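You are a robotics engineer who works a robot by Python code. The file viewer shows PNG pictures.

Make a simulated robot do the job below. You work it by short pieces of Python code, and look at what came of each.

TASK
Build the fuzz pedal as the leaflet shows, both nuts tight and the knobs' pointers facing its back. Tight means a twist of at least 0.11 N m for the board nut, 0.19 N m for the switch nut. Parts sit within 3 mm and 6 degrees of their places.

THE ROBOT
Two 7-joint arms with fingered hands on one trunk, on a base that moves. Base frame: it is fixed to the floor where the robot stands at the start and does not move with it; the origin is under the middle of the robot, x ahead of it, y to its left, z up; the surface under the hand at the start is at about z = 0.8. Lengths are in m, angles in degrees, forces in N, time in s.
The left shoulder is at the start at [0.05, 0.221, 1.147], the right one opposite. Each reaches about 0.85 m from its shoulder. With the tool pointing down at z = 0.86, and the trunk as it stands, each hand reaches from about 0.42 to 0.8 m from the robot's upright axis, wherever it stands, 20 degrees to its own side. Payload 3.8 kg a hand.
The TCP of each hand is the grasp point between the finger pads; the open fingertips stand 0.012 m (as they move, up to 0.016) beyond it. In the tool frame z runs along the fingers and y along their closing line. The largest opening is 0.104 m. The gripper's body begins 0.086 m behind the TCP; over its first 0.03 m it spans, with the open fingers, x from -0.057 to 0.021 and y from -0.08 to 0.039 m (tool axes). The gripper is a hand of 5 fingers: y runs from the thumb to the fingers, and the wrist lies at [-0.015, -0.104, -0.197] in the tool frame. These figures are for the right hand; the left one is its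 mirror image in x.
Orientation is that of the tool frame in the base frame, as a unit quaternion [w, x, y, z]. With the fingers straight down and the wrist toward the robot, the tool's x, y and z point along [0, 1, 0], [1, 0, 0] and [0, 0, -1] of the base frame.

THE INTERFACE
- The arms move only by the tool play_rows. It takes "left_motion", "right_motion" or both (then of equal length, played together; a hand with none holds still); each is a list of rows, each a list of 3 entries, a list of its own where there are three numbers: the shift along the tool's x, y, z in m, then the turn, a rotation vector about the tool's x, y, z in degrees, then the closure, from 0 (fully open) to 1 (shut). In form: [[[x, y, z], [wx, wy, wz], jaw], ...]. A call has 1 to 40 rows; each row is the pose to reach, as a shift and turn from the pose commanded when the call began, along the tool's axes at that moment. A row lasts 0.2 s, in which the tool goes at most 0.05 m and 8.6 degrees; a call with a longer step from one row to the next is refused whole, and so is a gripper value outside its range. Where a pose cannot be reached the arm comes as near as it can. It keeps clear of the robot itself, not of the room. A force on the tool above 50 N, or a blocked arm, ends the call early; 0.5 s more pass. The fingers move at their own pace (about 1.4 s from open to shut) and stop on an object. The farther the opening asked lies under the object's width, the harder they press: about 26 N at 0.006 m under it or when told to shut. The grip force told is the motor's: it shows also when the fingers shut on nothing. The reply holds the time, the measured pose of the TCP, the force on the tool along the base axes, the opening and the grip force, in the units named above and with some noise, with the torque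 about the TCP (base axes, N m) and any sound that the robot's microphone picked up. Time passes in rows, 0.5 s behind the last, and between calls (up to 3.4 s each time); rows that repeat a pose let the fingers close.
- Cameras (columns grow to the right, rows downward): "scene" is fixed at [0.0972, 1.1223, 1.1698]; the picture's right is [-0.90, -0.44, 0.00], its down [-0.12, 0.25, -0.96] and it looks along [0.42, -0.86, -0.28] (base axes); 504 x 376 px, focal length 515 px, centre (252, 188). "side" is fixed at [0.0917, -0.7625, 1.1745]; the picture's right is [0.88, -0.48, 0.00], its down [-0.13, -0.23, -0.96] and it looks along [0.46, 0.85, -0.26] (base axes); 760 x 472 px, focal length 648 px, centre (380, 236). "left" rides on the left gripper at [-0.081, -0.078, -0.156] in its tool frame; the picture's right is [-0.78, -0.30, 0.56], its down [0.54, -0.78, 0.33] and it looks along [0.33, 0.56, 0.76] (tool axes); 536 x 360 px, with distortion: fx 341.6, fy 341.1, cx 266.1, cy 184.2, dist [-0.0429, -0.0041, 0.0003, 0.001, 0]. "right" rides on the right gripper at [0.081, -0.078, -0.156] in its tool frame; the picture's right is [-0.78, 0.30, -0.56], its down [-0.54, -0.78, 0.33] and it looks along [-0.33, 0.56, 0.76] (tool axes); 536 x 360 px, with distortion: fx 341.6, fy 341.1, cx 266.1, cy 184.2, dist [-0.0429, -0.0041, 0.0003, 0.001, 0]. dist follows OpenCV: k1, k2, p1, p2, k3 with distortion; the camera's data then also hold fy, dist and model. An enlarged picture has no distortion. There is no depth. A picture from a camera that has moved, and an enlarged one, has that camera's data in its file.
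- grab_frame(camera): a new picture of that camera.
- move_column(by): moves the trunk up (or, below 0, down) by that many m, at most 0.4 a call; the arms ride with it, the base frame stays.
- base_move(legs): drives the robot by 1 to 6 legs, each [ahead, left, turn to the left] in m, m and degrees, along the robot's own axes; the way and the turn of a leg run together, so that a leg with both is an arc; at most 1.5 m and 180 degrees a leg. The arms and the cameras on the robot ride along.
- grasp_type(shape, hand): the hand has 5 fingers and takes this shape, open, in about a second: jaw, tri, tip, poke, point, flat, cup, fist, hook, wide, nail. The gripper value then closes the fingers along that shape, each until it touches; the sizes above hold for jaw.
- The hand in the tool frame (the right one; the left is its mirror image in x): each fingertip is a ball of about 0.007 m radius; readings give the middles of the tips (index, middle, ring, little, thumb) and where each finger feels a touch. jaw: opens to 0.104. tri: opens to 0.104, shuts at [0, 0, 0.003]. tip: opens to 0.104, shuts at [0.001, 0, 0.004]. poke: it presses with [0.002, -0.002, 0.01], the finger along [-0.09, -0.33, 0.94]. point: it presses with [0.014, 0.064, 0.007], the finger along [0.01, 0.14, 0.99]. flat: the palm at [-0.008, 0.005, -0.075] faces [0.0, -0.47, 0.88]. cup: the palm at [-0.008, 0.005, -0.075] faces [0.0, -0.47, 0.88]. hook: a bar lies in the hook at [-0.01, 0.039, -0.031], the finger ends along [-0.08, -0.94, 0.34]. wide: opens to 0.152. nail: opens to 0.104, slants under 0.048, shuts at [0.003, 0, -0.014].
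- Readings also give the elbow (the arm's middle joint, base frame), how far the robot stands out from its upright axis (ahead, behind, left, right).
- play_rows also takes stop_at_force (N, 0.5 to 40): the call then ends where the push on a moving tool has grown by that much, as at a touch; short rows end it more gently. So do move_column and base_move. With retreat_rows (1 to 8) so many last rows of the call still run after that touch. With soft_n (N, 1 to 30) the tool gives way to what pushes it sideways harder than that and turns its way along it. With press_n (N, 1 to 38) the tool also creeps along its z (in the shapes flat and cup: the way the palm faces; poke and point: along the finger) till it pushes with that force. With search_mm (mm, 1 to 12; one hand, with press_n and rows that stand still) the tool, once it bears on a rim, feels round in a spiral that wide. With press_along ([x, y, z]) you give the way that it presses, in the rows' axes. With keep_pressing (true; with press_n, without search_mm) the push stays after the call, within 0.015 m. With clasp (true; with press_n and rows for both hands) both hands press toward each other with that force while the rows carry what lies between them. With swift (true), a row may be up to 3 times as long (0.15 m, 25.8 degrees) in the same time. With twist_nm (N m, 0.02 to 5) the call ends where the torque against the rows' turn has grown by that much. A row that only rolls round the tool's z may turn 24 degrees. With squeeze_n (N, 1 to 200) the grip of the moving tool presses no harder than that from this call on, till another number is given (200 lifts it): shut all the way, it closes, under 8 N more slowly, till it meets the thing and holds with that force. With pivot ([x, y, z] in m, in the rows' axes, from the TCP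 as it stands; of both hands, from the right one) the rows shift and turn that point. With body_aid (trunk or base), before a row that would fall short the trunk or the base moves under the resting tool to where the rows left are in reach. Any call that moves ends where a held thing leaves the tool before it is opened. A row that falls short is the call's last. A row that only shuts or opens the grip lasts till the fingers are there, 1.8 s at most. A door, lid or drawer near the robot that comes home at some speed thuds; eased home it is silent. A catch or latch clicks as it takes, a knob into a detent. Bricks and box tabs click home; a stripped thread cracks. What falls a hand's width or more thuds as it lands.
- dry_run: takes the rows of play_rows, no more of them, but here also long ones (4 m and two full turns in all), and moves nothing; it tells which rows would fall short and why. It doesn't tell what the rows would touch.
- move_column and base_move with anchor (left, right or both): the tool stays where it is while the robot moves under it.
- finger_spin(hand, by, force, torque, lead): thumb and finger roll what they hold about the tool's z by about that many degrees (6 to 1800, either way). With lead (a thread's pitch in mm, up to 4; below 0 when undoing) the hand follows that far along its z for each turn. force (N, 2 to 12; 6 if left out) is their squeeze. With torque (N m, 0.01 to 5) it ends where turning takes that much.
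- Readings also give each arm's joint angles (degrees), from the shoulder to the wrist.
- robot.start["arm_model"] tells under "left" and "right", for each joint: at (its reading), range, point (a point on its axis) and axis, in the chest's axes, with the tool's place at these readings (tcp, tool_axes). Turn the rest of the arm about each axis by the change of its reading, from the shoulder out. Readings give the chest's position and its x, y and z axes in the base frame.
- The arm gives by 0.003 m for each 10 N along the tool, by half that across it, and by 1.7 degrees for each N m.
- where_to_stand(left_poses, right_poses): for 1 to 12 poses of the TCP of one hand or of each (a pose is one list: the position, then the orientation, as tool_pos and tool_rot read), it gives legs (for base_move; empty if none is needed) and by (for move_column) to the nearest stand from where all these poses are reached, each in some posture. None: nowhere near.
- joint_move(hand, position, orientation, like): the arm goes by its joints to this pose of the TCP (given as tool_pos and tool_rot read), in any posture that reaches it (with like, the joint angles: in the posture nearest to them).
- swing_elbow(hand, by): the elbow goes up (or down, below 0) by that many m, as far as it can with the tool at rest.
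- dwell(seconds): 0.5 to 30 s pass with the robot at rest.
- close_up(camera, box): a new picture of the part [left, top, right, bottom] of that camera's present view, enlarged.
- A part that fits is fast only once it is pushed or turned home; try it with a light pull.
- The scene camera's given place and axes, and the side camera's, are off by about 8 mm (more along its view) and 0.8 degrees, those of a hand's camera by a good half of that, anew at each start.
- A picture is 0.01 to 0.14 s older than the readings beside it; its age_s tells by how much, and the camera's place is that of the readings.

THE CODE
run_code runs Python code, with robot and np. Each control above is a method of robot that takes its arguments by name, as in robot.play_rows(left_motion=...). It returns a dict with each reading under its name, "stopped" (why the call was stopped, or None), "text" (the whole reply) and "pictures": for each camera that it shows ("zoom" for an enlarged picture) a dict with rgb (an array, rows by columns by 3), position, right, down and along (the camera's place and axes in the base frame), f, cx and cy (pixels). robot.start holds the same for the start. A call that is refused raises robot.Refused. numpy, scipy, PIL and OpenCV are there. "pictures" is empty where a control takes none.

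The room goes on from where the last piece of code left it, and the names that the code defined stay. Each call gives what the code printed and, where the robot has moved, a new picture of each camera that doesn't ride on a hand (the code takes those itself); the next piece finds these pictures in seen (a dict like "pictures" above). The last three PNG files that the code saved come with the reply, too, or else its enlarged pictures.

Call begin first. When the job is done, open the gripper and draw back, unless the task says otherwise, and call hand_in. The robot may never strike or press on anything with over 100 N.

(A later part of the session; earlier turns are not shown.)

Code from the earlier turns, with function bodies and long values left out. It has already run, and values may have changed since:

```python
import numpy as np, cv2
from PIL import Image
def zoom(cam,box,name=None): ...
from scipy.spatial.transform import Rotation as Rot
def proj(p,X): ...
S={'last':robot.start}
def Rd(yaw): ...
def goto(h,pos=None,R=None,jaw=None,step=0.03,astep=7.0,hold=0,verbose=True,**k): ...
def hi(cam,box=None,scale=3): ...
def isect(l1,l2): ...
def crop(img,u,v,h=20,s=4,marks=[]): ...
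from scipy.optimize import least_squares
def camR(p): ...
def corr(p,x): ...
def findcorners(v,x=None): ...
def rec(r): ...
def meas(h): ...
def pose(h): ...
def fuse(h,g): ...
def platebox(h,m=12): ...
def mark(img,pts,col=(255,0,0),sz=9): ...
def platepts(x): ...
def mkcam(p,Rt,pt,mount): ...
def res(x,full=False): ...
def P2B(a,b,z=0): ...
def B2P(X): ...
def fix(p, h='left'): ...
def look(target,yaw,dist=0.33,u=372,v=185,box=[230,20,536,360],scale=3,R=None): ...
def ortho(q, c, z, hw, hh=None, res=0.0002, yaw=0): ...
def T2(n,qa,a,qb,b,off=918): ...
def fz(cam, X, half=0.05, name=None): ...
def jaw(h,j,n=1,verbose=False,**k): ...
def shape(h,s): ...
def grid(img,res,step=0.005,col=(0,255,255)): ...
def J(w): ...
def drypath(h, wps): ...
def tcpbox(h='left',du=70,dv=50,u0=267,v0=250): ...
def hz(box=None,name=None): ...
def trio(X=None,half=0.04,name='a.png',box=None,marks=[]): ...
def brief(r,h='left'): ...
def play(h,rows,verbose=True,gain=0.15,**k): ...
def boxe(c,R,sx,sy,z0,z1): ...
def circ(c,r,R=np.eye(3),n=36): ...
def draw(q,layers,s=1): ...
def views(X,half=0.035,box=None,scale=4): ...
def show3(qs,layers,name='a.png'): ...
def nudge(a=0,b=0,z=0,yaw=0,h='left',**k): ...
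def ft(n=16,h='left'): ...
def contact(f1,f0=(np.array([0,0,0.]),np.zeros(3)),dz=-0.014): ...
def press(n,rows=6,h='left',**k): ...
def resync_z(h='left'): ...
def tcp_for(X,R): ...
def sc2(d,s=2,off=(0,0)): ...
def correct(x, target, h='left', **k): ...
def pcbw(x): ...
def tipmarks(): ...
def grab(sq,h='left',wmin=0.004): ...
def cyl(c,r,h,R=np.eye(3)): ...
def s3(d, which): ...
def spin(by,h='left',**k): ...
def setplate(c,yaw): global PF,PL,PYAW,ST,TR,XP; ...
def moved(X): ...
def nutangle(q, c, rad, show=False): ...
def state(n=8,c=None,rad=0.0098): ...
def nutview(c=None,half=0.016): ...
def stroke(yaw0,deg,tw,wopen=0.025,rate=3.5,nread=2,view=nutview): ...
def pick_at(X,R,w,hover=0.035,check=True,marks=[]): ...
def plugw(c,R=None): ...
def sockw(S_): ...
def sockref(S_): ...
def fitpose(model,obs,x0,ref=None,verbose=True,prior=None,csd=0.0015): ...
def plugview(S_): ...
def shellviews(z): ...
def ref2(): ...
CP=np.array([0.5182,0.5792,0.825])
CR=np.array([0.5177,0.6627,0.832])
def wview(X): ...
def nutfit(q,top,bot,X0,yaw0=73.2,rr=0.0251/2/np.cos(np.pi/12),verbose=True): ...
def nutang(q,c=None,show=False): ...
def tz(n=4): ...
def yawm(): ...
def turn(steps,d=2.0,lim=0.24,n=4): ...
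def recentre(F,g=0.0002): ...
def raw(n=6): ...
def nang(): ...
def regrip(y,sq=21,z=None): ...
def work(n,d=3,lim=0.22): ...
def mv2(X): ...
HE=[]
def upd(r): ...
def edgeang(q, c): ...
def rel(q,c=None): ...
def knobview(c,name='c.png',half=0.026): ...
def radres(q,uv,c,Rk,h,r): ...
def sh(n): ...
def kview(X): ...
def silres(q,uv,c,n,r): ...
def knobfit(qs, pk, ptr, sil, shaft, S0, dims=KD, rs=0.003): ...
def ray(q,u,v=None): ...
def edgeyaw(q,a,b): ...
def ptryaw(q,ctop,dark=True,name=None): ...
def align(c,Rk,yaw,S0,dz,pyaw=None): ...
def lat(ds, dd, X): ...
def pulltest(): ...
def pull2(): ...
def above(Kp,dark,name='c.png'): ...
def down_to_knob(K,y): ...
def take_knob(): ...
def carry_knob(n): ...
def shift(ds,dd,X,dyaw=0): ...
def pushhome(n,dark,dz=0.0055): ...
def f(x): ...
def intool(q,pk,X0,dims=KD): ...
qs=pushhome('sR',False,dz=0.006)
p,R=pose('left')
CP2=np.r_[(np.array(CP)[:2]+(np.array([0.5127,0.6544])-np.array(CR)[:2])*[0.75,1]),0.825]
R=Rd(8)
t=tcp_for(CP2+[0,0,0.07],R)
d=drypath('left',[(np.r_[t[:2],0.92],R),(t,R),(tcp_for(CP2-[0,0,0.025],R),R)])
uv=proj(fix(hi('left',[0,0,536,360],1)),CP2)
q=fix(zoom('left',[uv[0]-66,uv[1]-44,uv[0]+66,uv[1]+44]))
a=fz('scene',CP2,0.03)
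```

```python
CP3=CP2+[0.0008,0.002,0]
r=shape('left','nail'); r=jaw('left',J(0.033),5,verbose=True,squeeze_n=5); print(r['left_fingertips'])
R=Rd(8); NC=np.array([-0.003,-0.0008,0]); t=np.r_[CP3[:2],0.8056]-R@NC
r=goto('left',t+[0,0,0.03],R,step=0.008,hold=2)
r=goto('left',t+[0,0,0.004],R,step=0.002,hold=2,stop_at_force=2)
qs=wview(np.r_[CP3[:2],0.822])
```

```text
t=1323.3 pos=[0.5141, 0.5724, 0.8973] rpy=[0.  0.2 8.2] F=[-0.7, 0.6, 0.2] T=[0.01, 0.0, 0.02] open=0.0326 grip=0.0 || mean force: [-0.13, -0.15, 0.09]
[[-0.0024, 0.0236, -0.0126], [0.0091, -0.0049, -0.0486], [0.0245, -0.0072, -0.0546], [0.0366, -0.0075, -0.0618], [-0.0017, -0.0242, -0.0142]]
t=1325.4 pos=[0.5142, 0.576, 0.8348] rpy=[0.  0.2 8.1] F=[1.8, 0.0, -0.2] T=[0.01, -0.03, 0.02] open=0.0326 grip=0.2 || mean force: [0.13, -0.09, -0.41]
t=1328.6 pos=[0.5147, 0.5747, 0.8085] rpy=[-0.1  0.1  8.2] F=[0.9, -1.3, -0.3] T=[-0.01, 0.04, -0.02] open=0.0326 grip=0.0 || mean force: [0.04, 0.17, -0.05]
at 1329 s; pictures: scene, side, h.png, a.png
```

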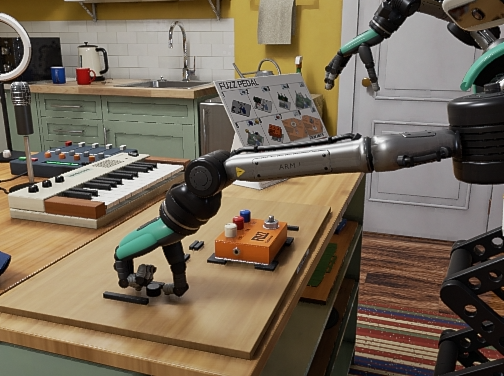

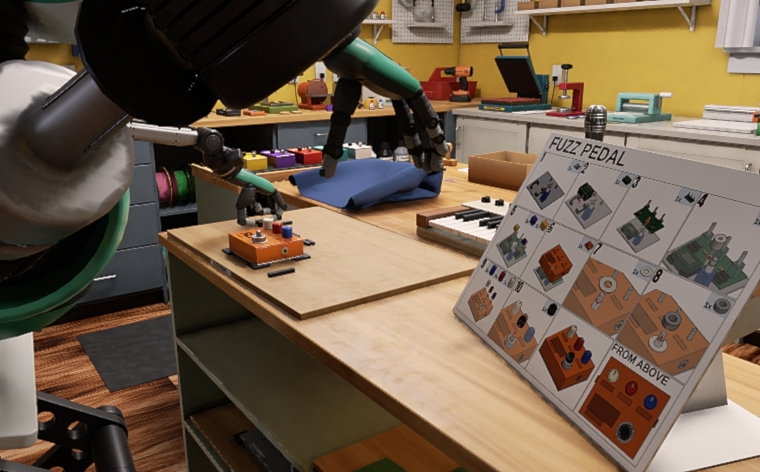

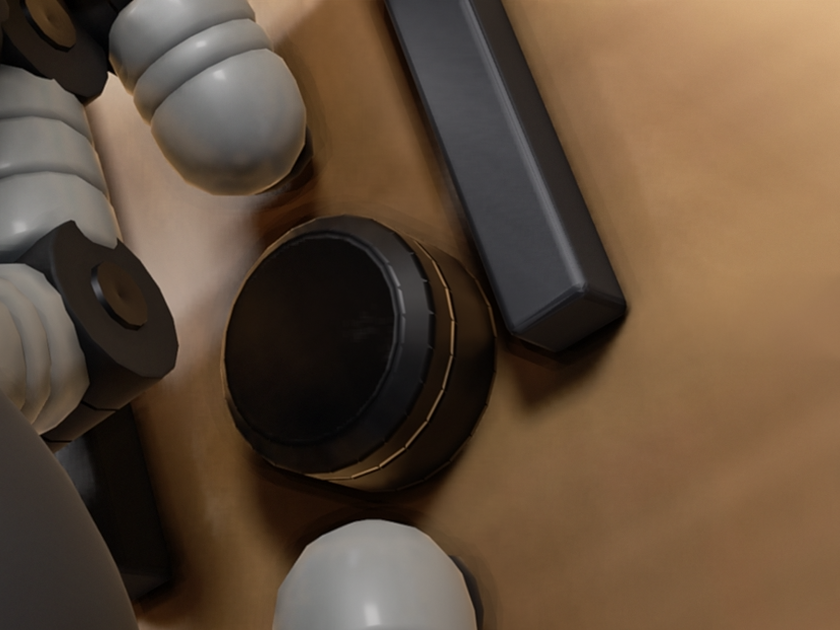

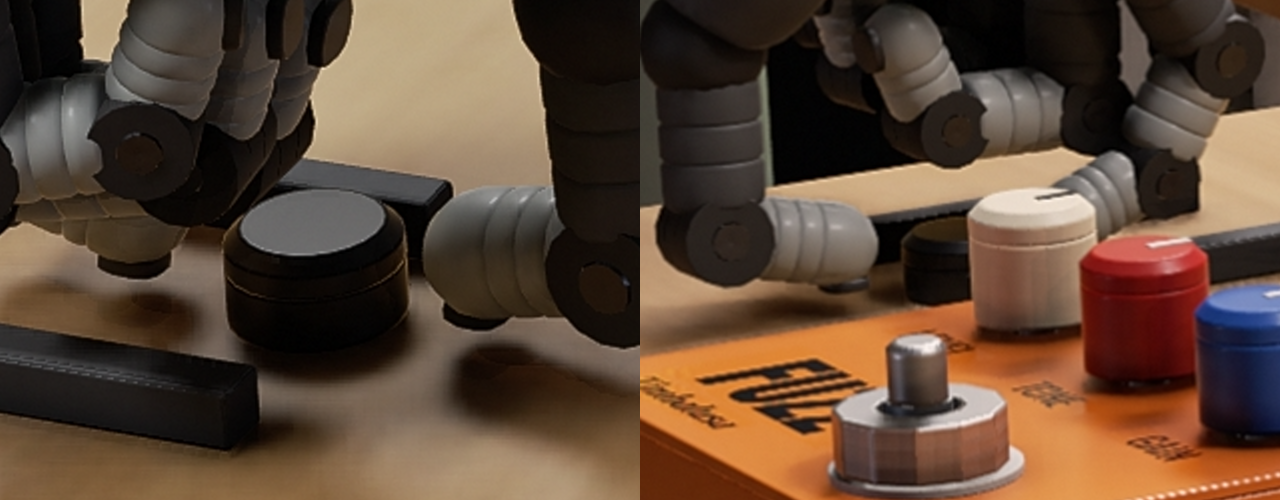

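```python
q=qs[0]
pk=dict(bot=[(480,282),(494,322),(497,345),(492,385),(478,425),(450,462),(412,486),(385,491)],
 gro=[(420,248),(440,275),(452,320),(451,365),(437,410),(412,445),(378,468),(340,477)],
 cha=[(335,215),(375,220),(410,247),(430,285),(434,320),(427,365),(408,410),(378,448),(290,472),(250,445),(226,400),(220,360),(232,305)],
 top=[(335,231),(370,247),(395,285),(402,325),(393,368),(370,408),(335,436)])
def f(x):
    c=np.r_[x[:2],0.8138]; I=np.eye(3); r=x[2]
    return np.array([radres(q,u,c,I,0,r) for u in pk['bot']]+[radres(q,u,c,I,x[3],r) for u in pk['gro']]+[radres(q,u,c,I,x[4],r) for u in pk['cha']]+[radres(q,u,c,I,x[5],x[6]) for u in pk['top']])*1000
s=least_squares(f,[CP3[0],CP3[1],0.011,0.007,0.01,0.012,0.009],x_scale=0.001); print(np.round(s.x,4),s.fun.std())
CD=dict(bot=(0,s.x[2]),gro=(s.x[3],s.x[2]),cha=(s.x[4],s.x[2]),top=(s.x[5],s.x[6]))
p,R=pose('left'); kt=R.T@(np.r_[s.x[:2],0.8138]-p); print(kt,S['last']['left_fingertips'])
d=R@np.r_[kt[:2]-np.array([-0.0027,-0.0008]),0]
goto('left',p+np.r_[d[:2],0],step=0.001,hold=1,gain=0,verbose=False)
r=nudge(z=-0.007,step=0.0007,stop_at_force=2,hold=1)
qs=wview(np.r_[CP3[:2],0.822])
```

```text
[0.5155 0.5734 0.0111 0.0069 0.0101 0.012  0.0091] 0.09990284048538245
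[-0.0023 -0.0003 -0.0044] [[-0.0024, 0.0236, -0.0126], [0.0091, -0.0049, -0.0486], [0.0245, -0.0072, -0.0546], [0.0366, -0.0075, -0.0618], [-0.0017, -0.0242, -0.0142]]
t=1331.3 pos=[0.5162, 0.5751, 0.8052] rpy=[-0.1  0.1  8.2] F=[0.2, -0.9, 1.5] T=[0.07, 0.02, 0.05] open=0.0333 grip=0.1 || touch: [[-0.0048, 0.02, -0.0077], -, -, -, -] | stopped in row 9 (left hand): FORCE
at 1331 s; pictures: scene, side, h.png, a.png
```

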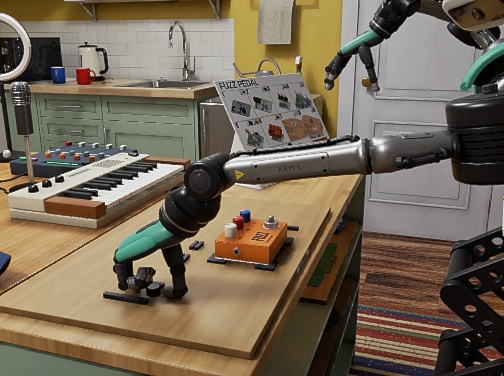

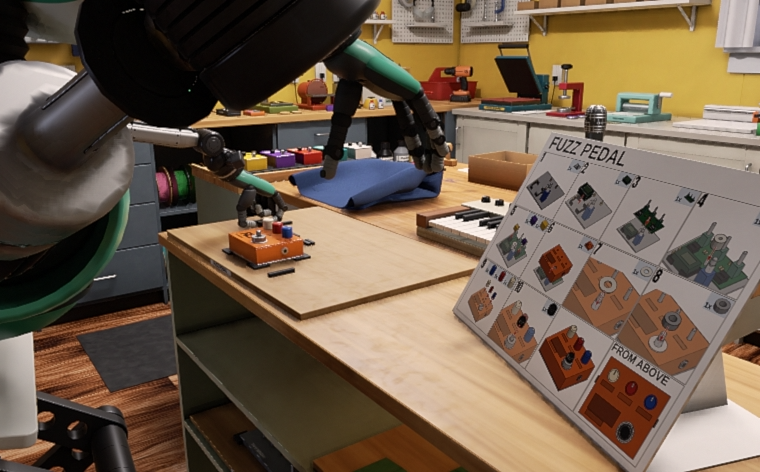

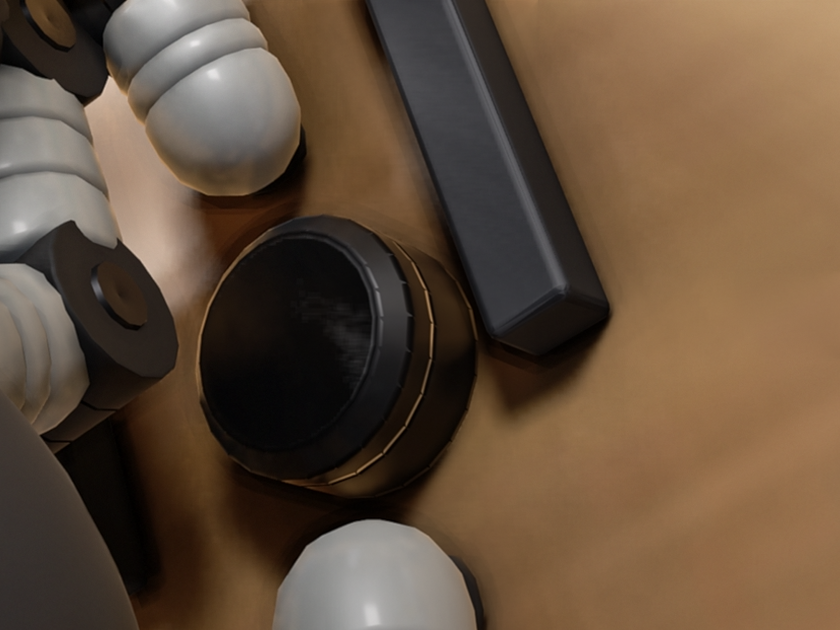

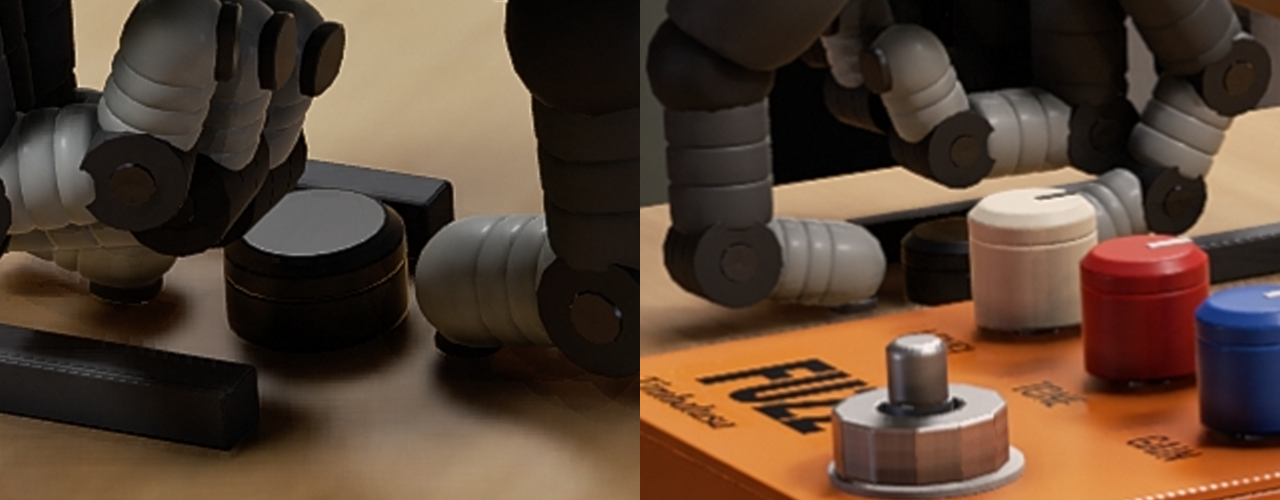

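```python
nudge(z=0.0012,step=0.0006,hold=1,verbose=False)
r=jaw('left',J(0.008),8,verbose=True,squeeze_n=5); print(r['left_fingertips'][0],r['left_fingertips'][4])
t=r.get('left_touch')
if t and t[0] and t[4] and t[0][1]-t[4][1]>0.019:
    r=nudge(z=0.02,step=0.004,hold=2)
p,R=pose('left'); qs=wview(p+R@[0,0,-0.013])
```

```text
t=1334.2 pos=[0.517, 0.5761, 0.8061] rpy=[-0.1  0.1  8.2] F=[0.7, 0.3, 1.0] T=[-0.04, 0.01, 0.0] open=0.0165 grip=4.7 || mean force: [0.16, -0.01, 0.27] | touch: [[-0.0036, 0.0108, -0.0133], -, -, -, [-0.0048, -0.011, -0.0147]]
[-0.0028, 0.0157, -0.0123] [-0.0029, -0.0175, -0.015]
t=1335.7 pos=[0.5151, 0.5768, 0.8267] rpy=[0.  0.2 8.2] F=[-0.4, -0.2, 0.7] T=[-0.02, -0.03, 0.02] open=0.0162 grip=5.4 || mean force: [0.22, 0.01, 0.25] | touch: [[-0.0024, 0.0106, -0.0127], -, -, -, [-0.004, -0.0113, -0.0149]]
at 1336 s; pictures: scene, side, h.png, a.png
```

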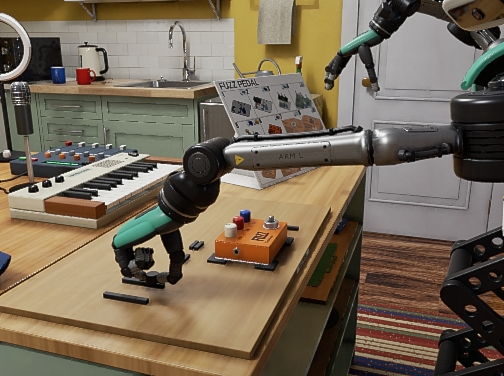

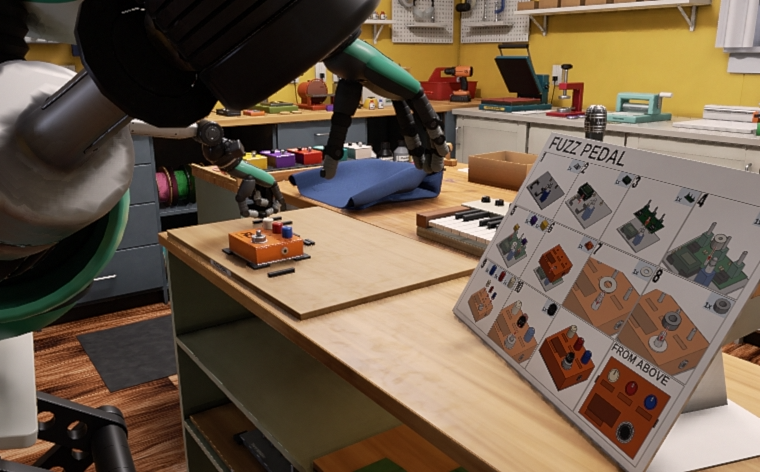

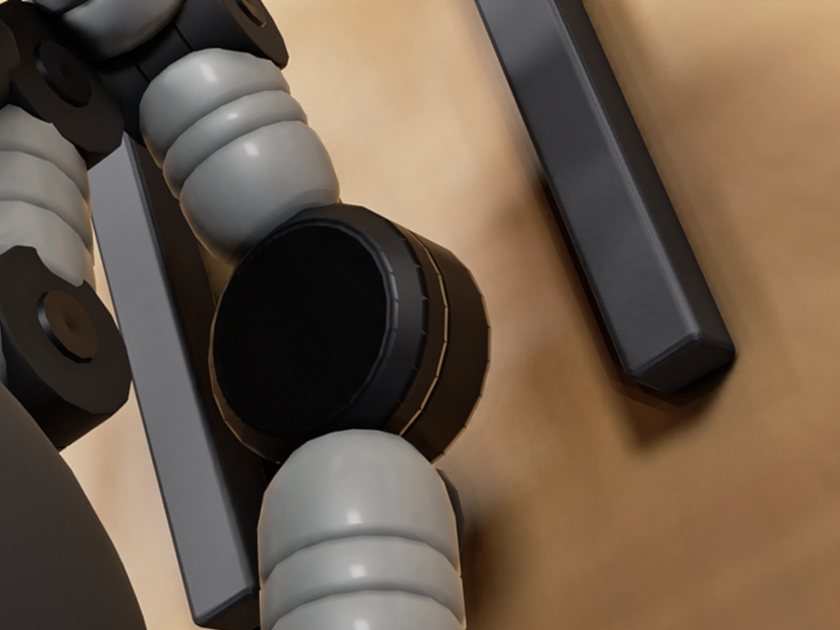

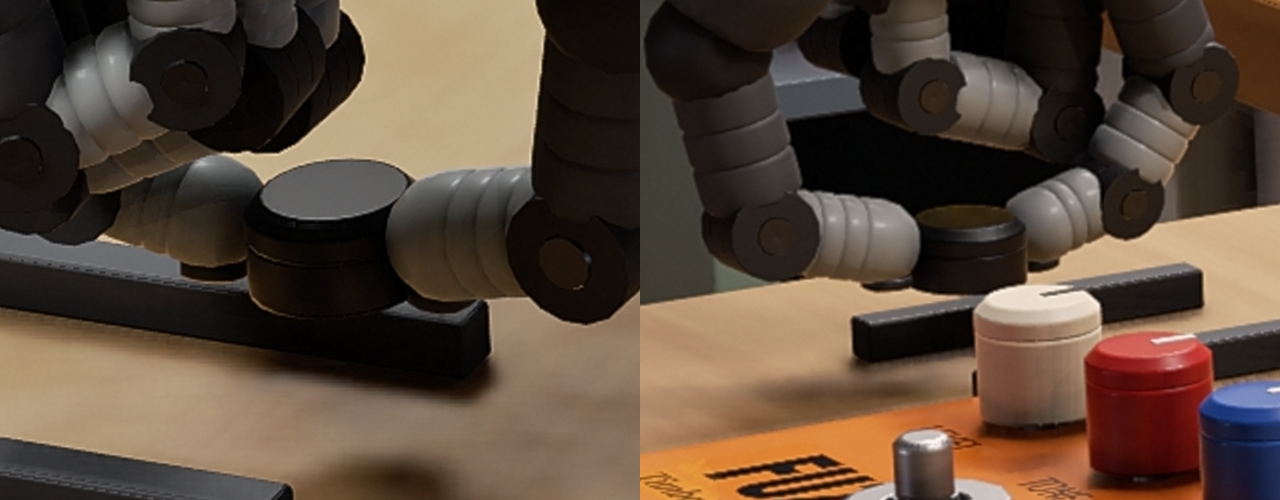

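```python
CT=np.array([-0.0035,-0.0003,-0.0072]); SW=sh('sw')
R=Rd(64); tgt=SW+[0,0,0.005]-R@CT; p,Rc=pose('left')
t=drypath('left',[(np.r_[p[:2],0.90],Rc),(np.r_[tgt[:2],0.90],R),(tgt,R)]); assert t.startswith('every'),t
r=goto('left',np.r_[p[:2],0.90],step=0.012,verbose=False); assert not r['stopped']
r=goto('left',np.r_[tgt[:2],0.90],R,step=0.012,astep=3.5,hold=2); assert not r['stopped']
r=goto('left',tgt,R,step=0.004,hold=3,stop_at_force=2)
qs=wview(SW+[0,0,0.003])
```

```text
t=1342.8 pos=[0.4284, 0.3408, 0.8983] rpy=[ 0.1 -0.1 63.9] F=[-0.8, 0.4, 0.3] T=[0.01, 0.03, -0.02] open=0.0157 grip=5.4 || mean force: [-0.09, 0.04, 0.07] | touch: [[-0.0026, 0.0105, -0.0132], -, -, -, [-0.0046, -0.0105, -0.0139]]
t=1345.2 pos=[0.429, 0.3398, 0.8675] rpy=[ 0.1 -0.1 63.9] F=[-0.3, 0.2, 0.5] T=[-0.02, 0.0, -0.01] open=0.0157 grip=4.8 || mean force: [-0.27, 0.09, -0.28] | touch: [[-0.0029, 0.0106, -0.013], -, -, -, [-0.0033, -0.0107, -0.0136]]
at 1345 s; pictures: scene, side, h.png, a.png
```

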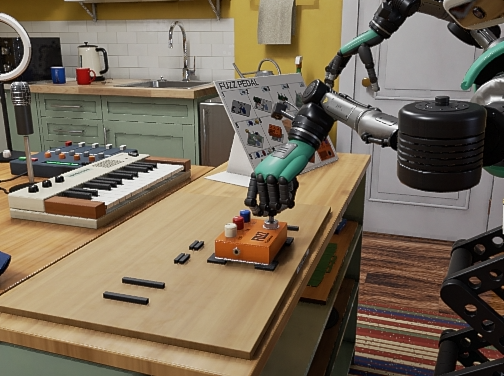

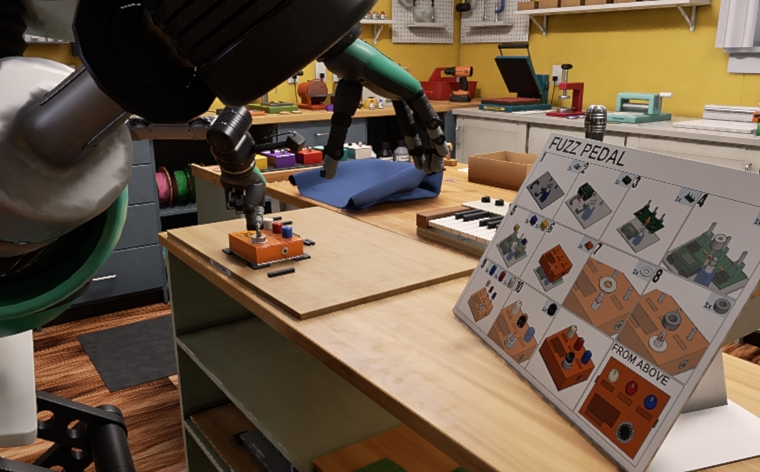

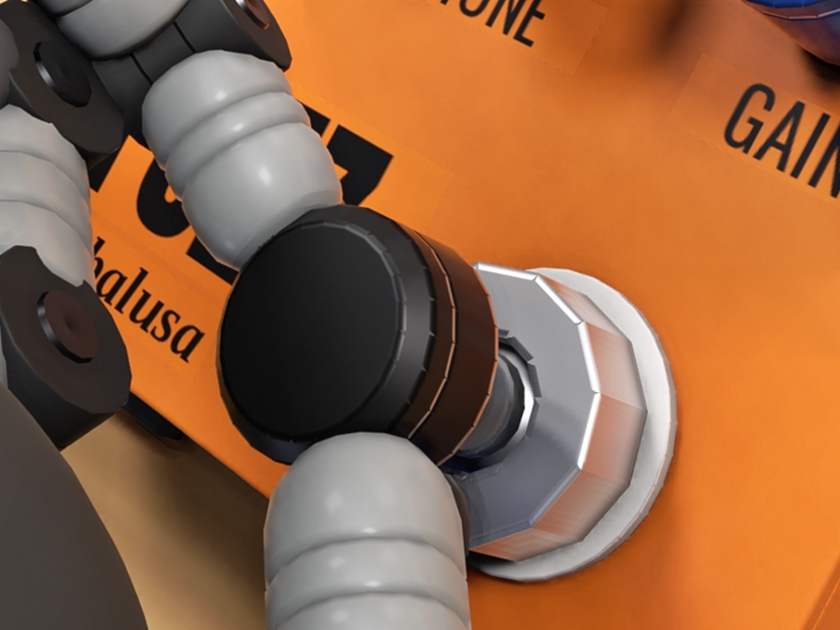

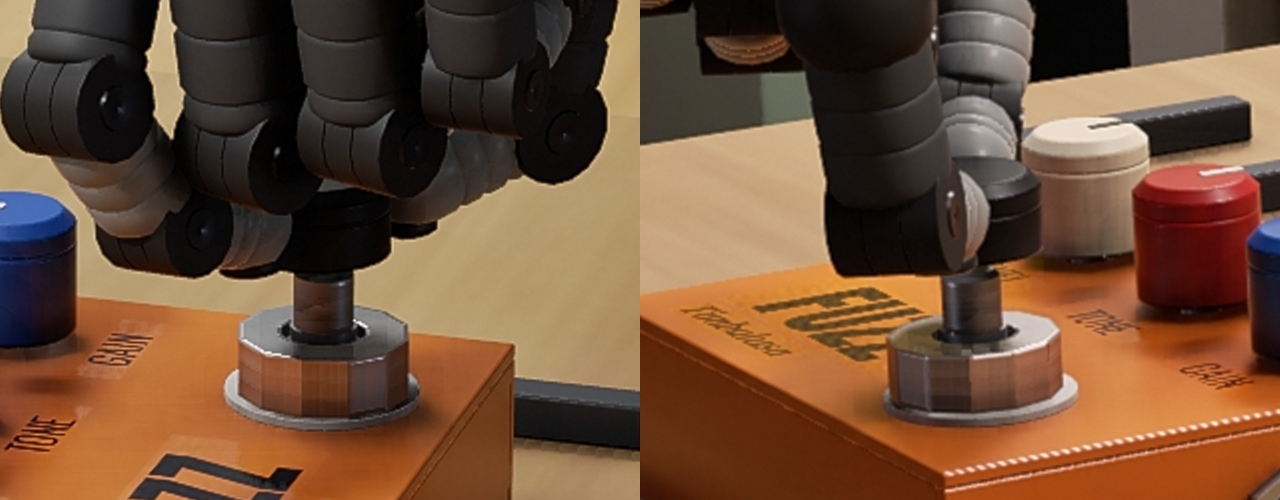

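```python
q=qs[0]
pk=dict(bot=[(480,285),(494,318),(498,350),(492,388),(477,424),(455,455),(442,466)],gro=[(420,234),(440,262),(453,298),(455,342),(445,385),(427,417),(412,437)],
 cha=[(340,205),(378,212),(408,236),(426,270),(433,302),(432,340),(420,378),(400,412),(262,453),(238,425),(222,390),(217,345),(225,300)],top=[(350,224),(380,250),(398,288),(403,330),(392,370),(368,405),(335,428)])
def f(x):
    Rk=Rot.from_rotvec([x[3],x[4],0],degrees=True).as_matrix()
    return np.array([radres(q,u,x[:3],Rk,*CD[k]) for k,L in pk.items() for u in L])*1000
s=least_squares(f,np.r_[SW+[0,0,0.005],0,0],x_scale=[.001]*3+[1,1]); print('cap',np.round((s.x[:3]-SW)*1000,2),s.x[3:],s.fun.std())
x=nutfit(q,{0:(477,263),1:(538,275),2:(583,322),3:(600,393),4:(583,468),5:(535,525)},{2:(631,341),3:(647,412),4:(630,484),5:(584,537)},SW-[0,0,0.012]); print('nut',np.round((x[:3]-SW)*1000,2))
print('fixed cams',lat(-7.5,-1,SW))
```

```text
cap [0.49 0.53 4.22] [0.2183 1.0154] 0.14878993929145462
[  0.4313   0.3368   0.8564   1.7614   0.1919 399.365    0.0095] sd [0.0001 0.0004 0.0006 0.7377 0.4596 0.2766 0.0003] rms 0.5759698899892286
nut [ -0.15  -0.56 -13.91]
fixed cams [0.0004 0.0018]
at 1345 s; pictures: none, as the robot has not moved
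```

```python
c=s.x[:3]; Rk=Rot.from_rotvec([0.2,0.8,0],degrees=True).as_matrix(); p,R=pose('left'); D=Rk.T
r=goto('left',c+[-0.0005,-0.0013,-0.0025]+D@(p-c),D@R,step=0.0006,astep=0.5,hold=2,gain=0,stop_at_force=2)
qs=wview(SW+[0,0,0.003])
```

```text
t=1346.8 pos=[0.4268, 0.3391, 0.865] rpy=[-0.6 -0.1 63.8] F=[-0.6, -0.4, -0.2] T=[0.01, 0.0, 0.0] open=0.0157 grip=4.9 || mean force: [-0.1, -0.17, -0.06] | touch: [[-0.0019, 0.0096, -0.0135], -, -, -, [-0.004, -0.0105, -0.0141]]
at 1347 s; pictures: scene, side, h.png, a.png
```

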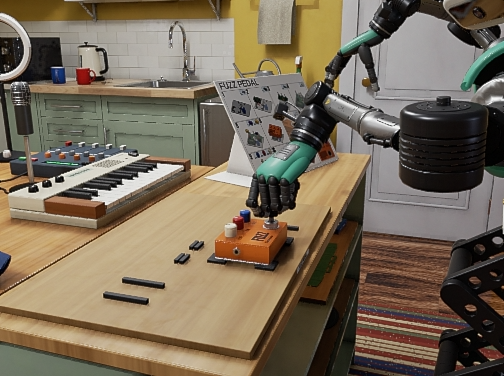

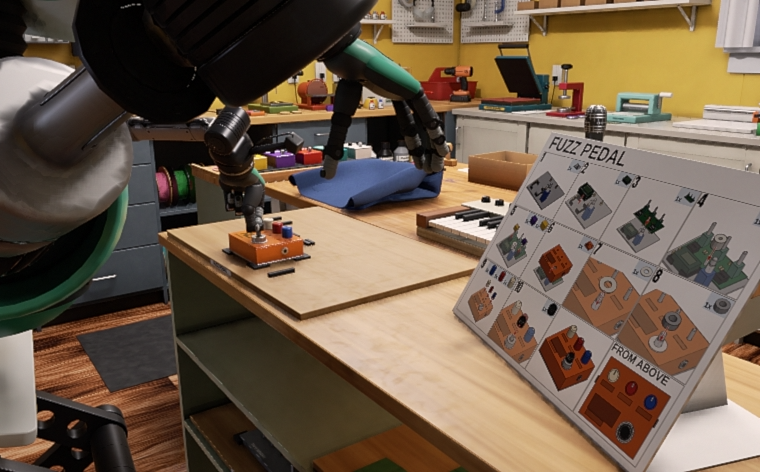

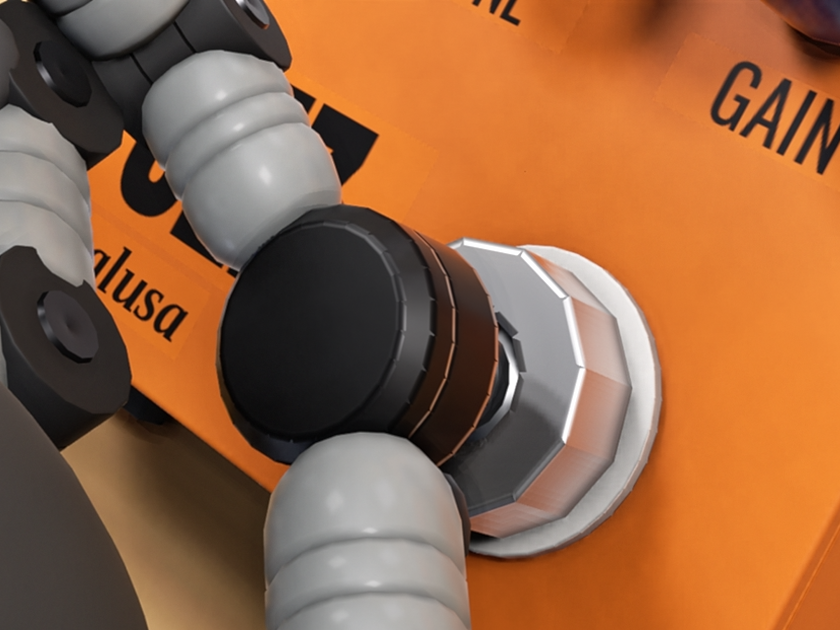

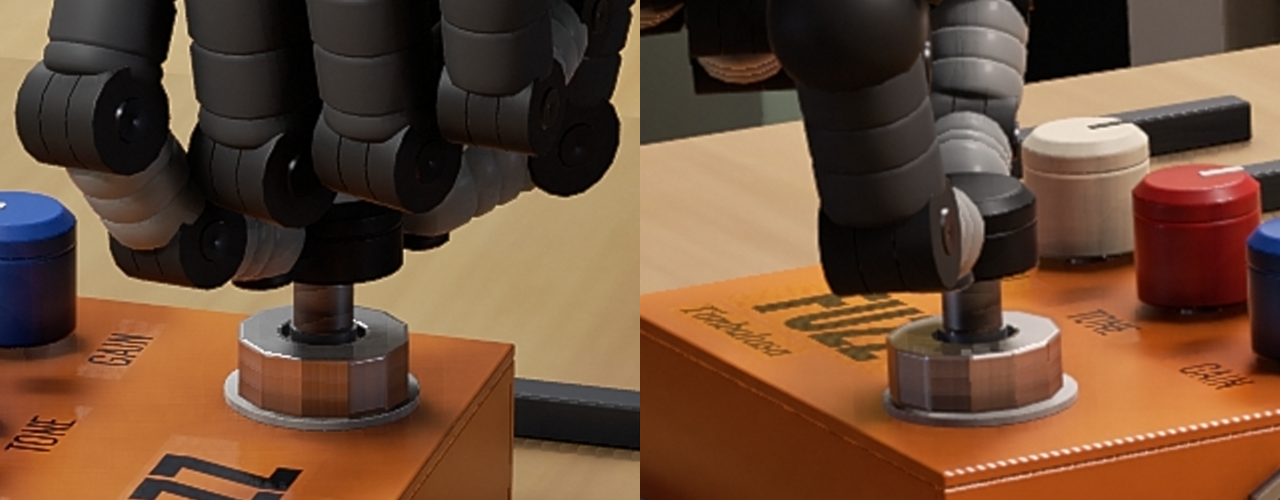

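```python
d=lat(4.5,-6,SW); print(d); p,R=pose('left')
r=goto('left',p-np.r_[d,0]*0.9,step=0.0005,hold=2,gain=0,stop_at_force=2)
qs=wview(SW+[0,0,0.003])
```

```text
[-0.0008  0.0003]
t=1347.8 pos=[0.4286, 0.3383, 0.8656] rpy=[-0.6 -0.1 63.8] F=[-0.3, -0.3, 0.2] T=[-0.02, -0.01, -0.04] open=0.0157 grip=4.6 || mean force: [-0.1, 0.04, 0.04] | touch: [[-0.003, 0.0097, -0.0124], -, -, -, [-0.0033, -0.0111, -0.0143]]
at 1348 s; pictures: scene, side, h.png, a.png
```

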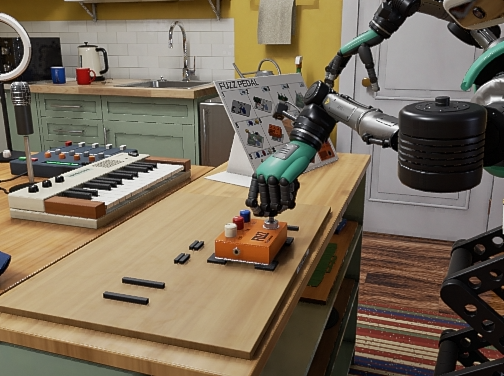

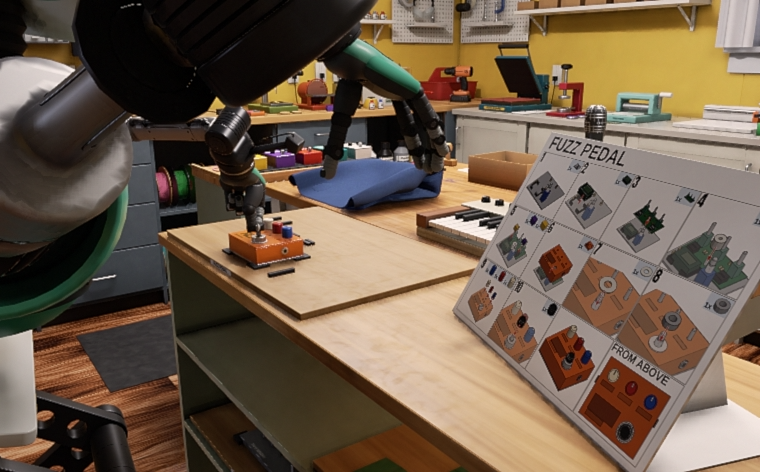

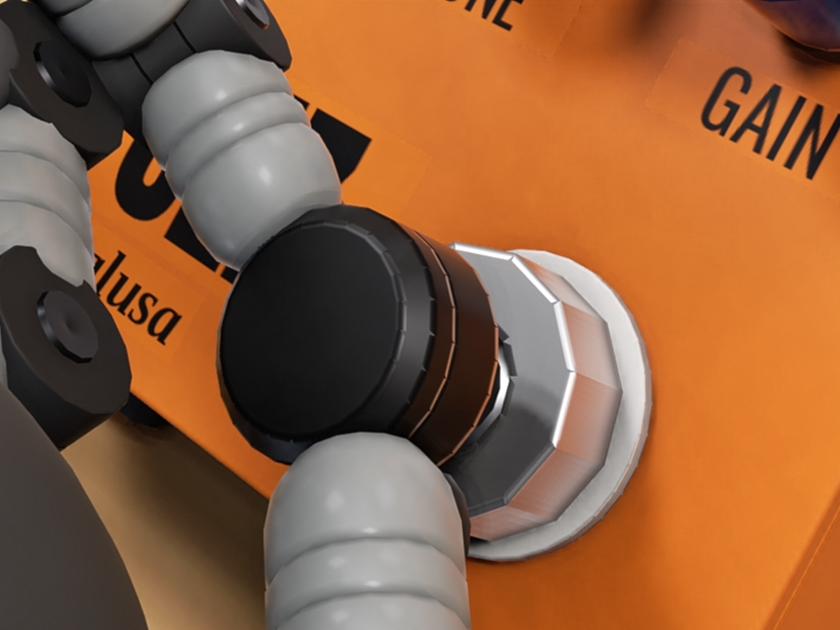

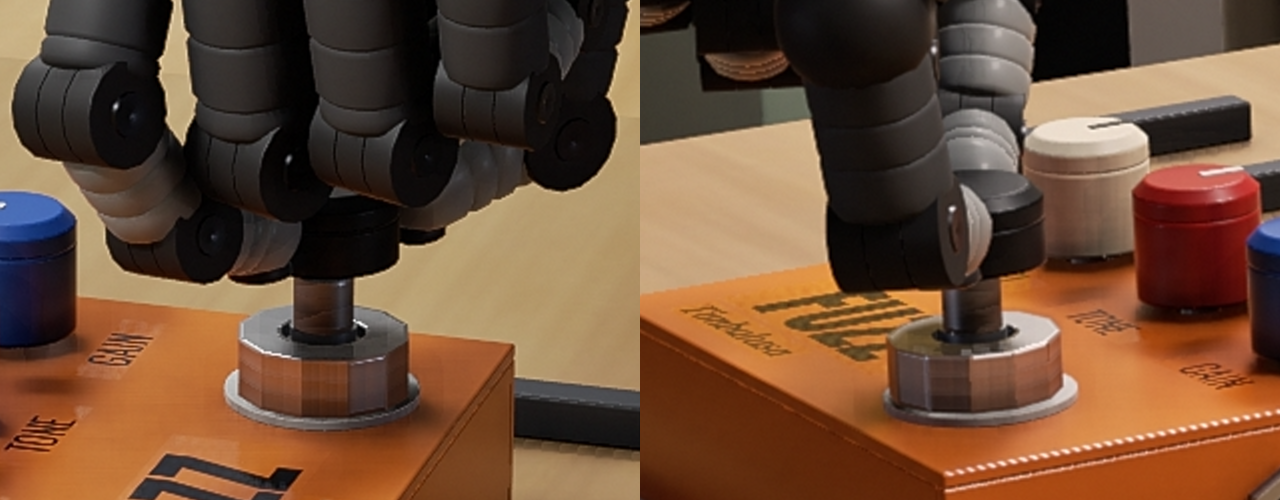

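```python
z0=pose('left')[0][2]
r=nudge(z=-0.011,step=0.0005,stop_at_force=2,hold=1); print(z0-pose('left')[0][2])
qs=wview(SW+[0,0,0.003])
```

```text
t=1350.0 pos=[0.4277, 0.3385, 0.862] rpy=[-0.7 -0.2 63.8] F=[0.9, 1.8, 1.5] T=[0.01, -0.03, 0.01] open=0.0159 grip=5.2 || touch: [[-0.0036, 0.0101, -0.0121], -, -, -, [-0.0042, -0.011, -0.0148]] | stopped in row 8 (left hand): FORCE
0.0034603789922612593
at 1350 s; pictures: scene, side, h.png, a.png
```

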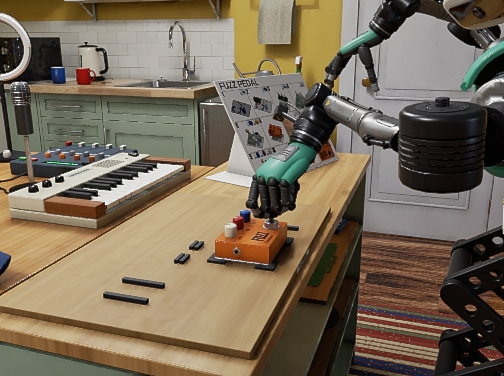

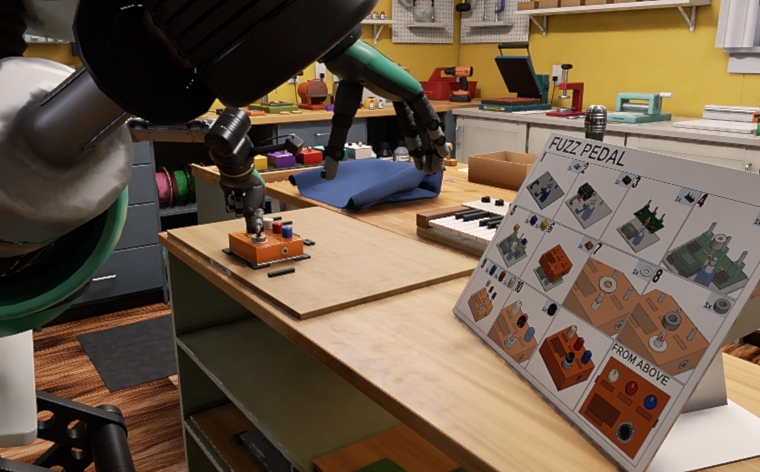

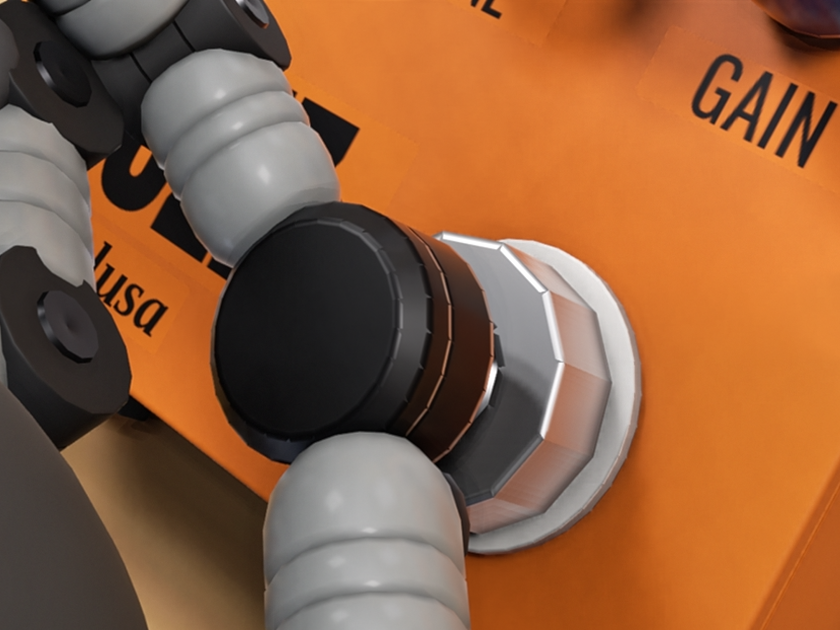

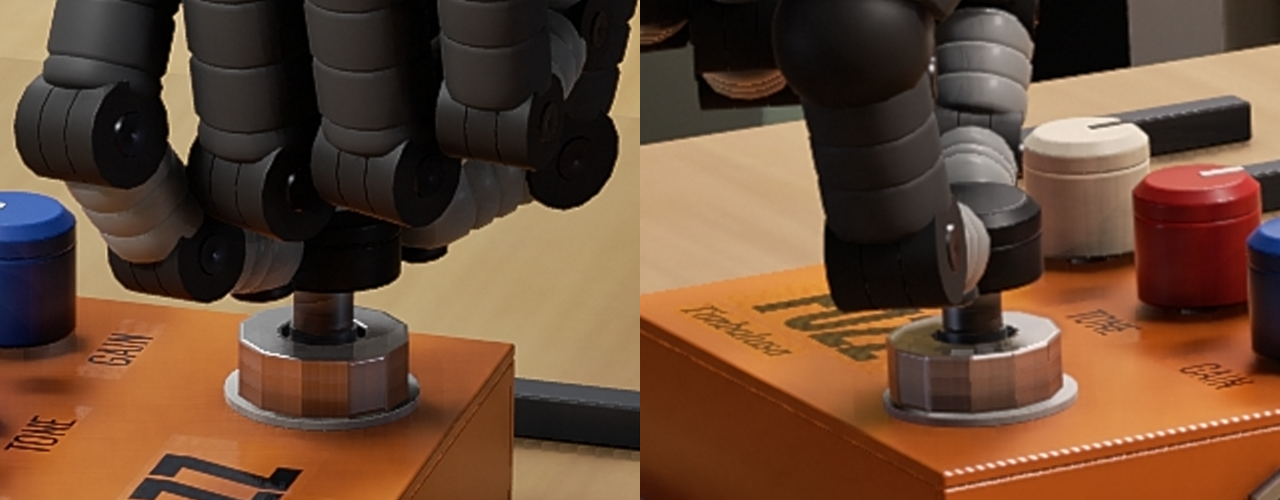

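```python
T,F=raw(3)
dd=F[:2]/max(np.linalg.norm(F[:2]),0.5)*0.0006; print(dd)
p,R=pose('left'); r=goto('left',p+np.r_[dd,0],step=0.0003,hold=2,gain=0)
z0=pose('left')[0][2]
r=nudge(z=-0.0075,step=0.0004,stop_at_force=2.2,hold=1); print(z0-pose('left')[0][2])
T,F=raw(3)
qs=wview(SW+[0,0,0.003])
```

```text
63.8 Tz [0.05 0.01 0.02] mean [-0.013 -0.007  0.027] F [0.8 1.2 1.7] sd [0.1 0.1 0.2] open 0.016
[0.0003 0.0005]
t=1352.6 pos=[0.4282, 0.3387, 0.8617] rpy=[-0.6 -0.  63.8] F=[0.8, 0.4, -0.6] T=[0.02, -0.02, 0.05] open=0.0159 grip=4.8 || mean force: [-0.12, 0.02, 0.0] | touch: [[-0.003, 0.0111, -0.012], -, -, -, [-0.0029, -0.0114, -0.0147]]
t=1356.6 pos=[0.429, 0.3391, 0.8565] rpy=[-0.7 -0.2 63.8] F=[-0.6, 1.5, 1.1] T=[-0.02, 0.0, 0.01] open=0.0164 grip=4.6 || touch: [[-0.0035, 0.0101, -0.013], -, -, -, [-0.0049, -0.0105, -0.0157]] | stopped in row 18 (left hand): FORCE
0.005499999999999949
63.8 Tz [0.04 0.   0.08] mean [-0.023 -0.013  0.04 ] F [-0.2  1.4  1.5] sd [0.2 0.1 0.1] open 0.0164
at 1358 s; pictures: scene, side, h.png, a.png
```

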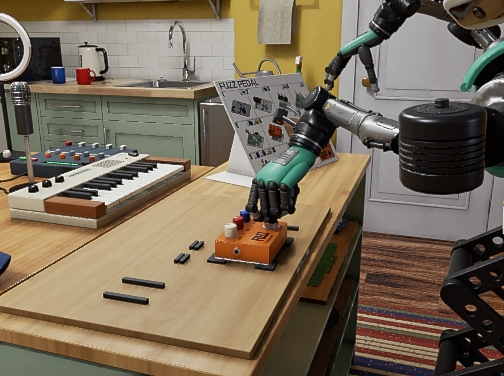

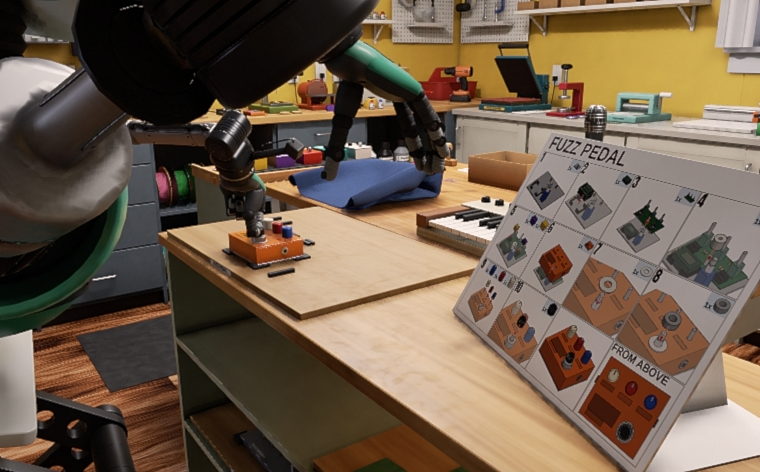

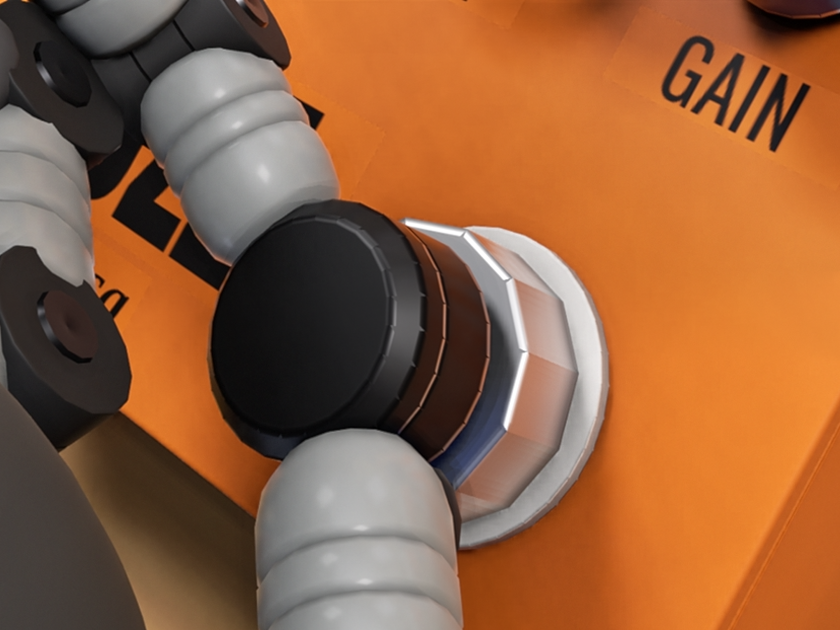

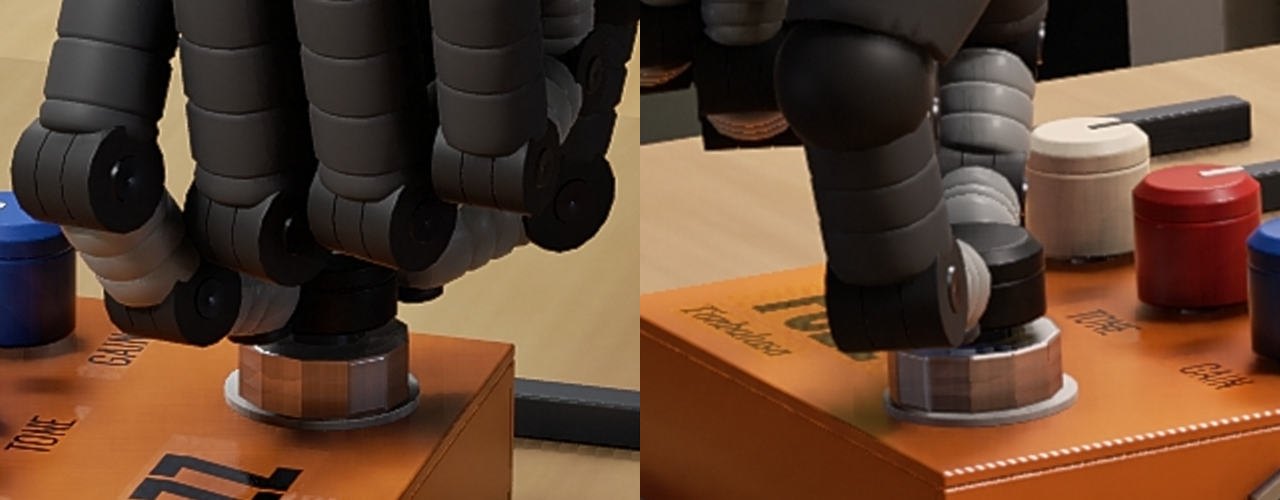

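```python
k=len(HE); p,R=pose('left'); goto('left',p+[0,0.0003,0],step=0.001,gain=0,verbose=False)
r=jaw('left',J(0.008),3,squeeze_n=10,verbose=True)
for i in range(9):
    if len(HE)>k: break
    r=nudge(z=-0.0006,step=0.0003,hold=2,verbose=False); F=r['left_mean force']; print(r['left_tool_pos'],F,r['left_gripper_force'],r.get('left_touch'))
    if F[2]>8 or r['stopped']: break
qs=wview(SW+[0,0,0.003])
```

```text
t=1359.3 pos=[0.4292, 0.3393, 0.8562] rpy=[-0.7 -0.  63.8] F=[-1.1, 0.8, 1.7] T=[-0.01, 0.01, 0.05] open=0.0163 grip=10.5 || mean force: [-0.88, 0.79, 1.28] | touch: [[-0.0024, 0.0105, -0.0123], -, -, -, [-0.004, -0.0115, -0.0146]]
[0.4286, 0.3399, 0.8555] [-0.96, -0.64, 1.89] 10.4 [[-0.0027, 0.0106, -0.0121], None, None, None, [-0.0033, -0.0106, -0.0146]]
[0.4287, 0.3398, 0.8554] [-1.15, -0.36, 1.4] 10.0 [[-0.003, 0.01, -0.012], None, None, None, [-0.0045, -0.0109, -0.0146]]
[0.4287, 0.3398, 0.8554] [-1.47, -0.25, 1.17] 10.4 [[-0.0031, 0.0097, -0.0118], None, None, None, [-0.0032, -0.01, -0.0152]]
[0.4287, 0.3398, 0.8552] [-1.31, -0.06, 3.39] 9.5 [[-0.0034, 0.0098, -0.0118], None, None, None, [-0.004, -0.0117, -0.0144]]
[0.4273, 0.3391, 0.8556] [-1.89, -0.24, 4.79] 10.0 [[-0.0034, 0.0096, -0.0118], None, None, None, [-0.0038, -0.011, -0.0149]]
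[0.4271, 0.339, 0.8554] [-0.38, 0.97, 5.18] 10.2 [[-0.0029, 0.0102, -0.0118], None, None, None, [-0.0036, -0.0108, -0.0158]]
[0.4272, 0.3391, 0.8554] [-1.98, 0.34, 5.11] 10.2 [[-0.0026, 0.01, -0.012], None, None, None, [-0.0038, -0.0106, -0.0151]]
[0.4287, 0.3382, 0.854] [-2.15, 0.06, 5.86] 9.9 [[-0.0031, 0.0103, -0.0124], None, None, None, [-0.0032, -0.0113, -0.0149]]
[0.4281, 0.3379, 0.8536] [-0.8, 0.39, 4.66] 9.6 [[-0.0025, 0.0113, -0.015], None, None, None, [-0.0042, -0.0117, -0.0161]]
at 1369 s; pictures: scene, side, h.png, a.png
```

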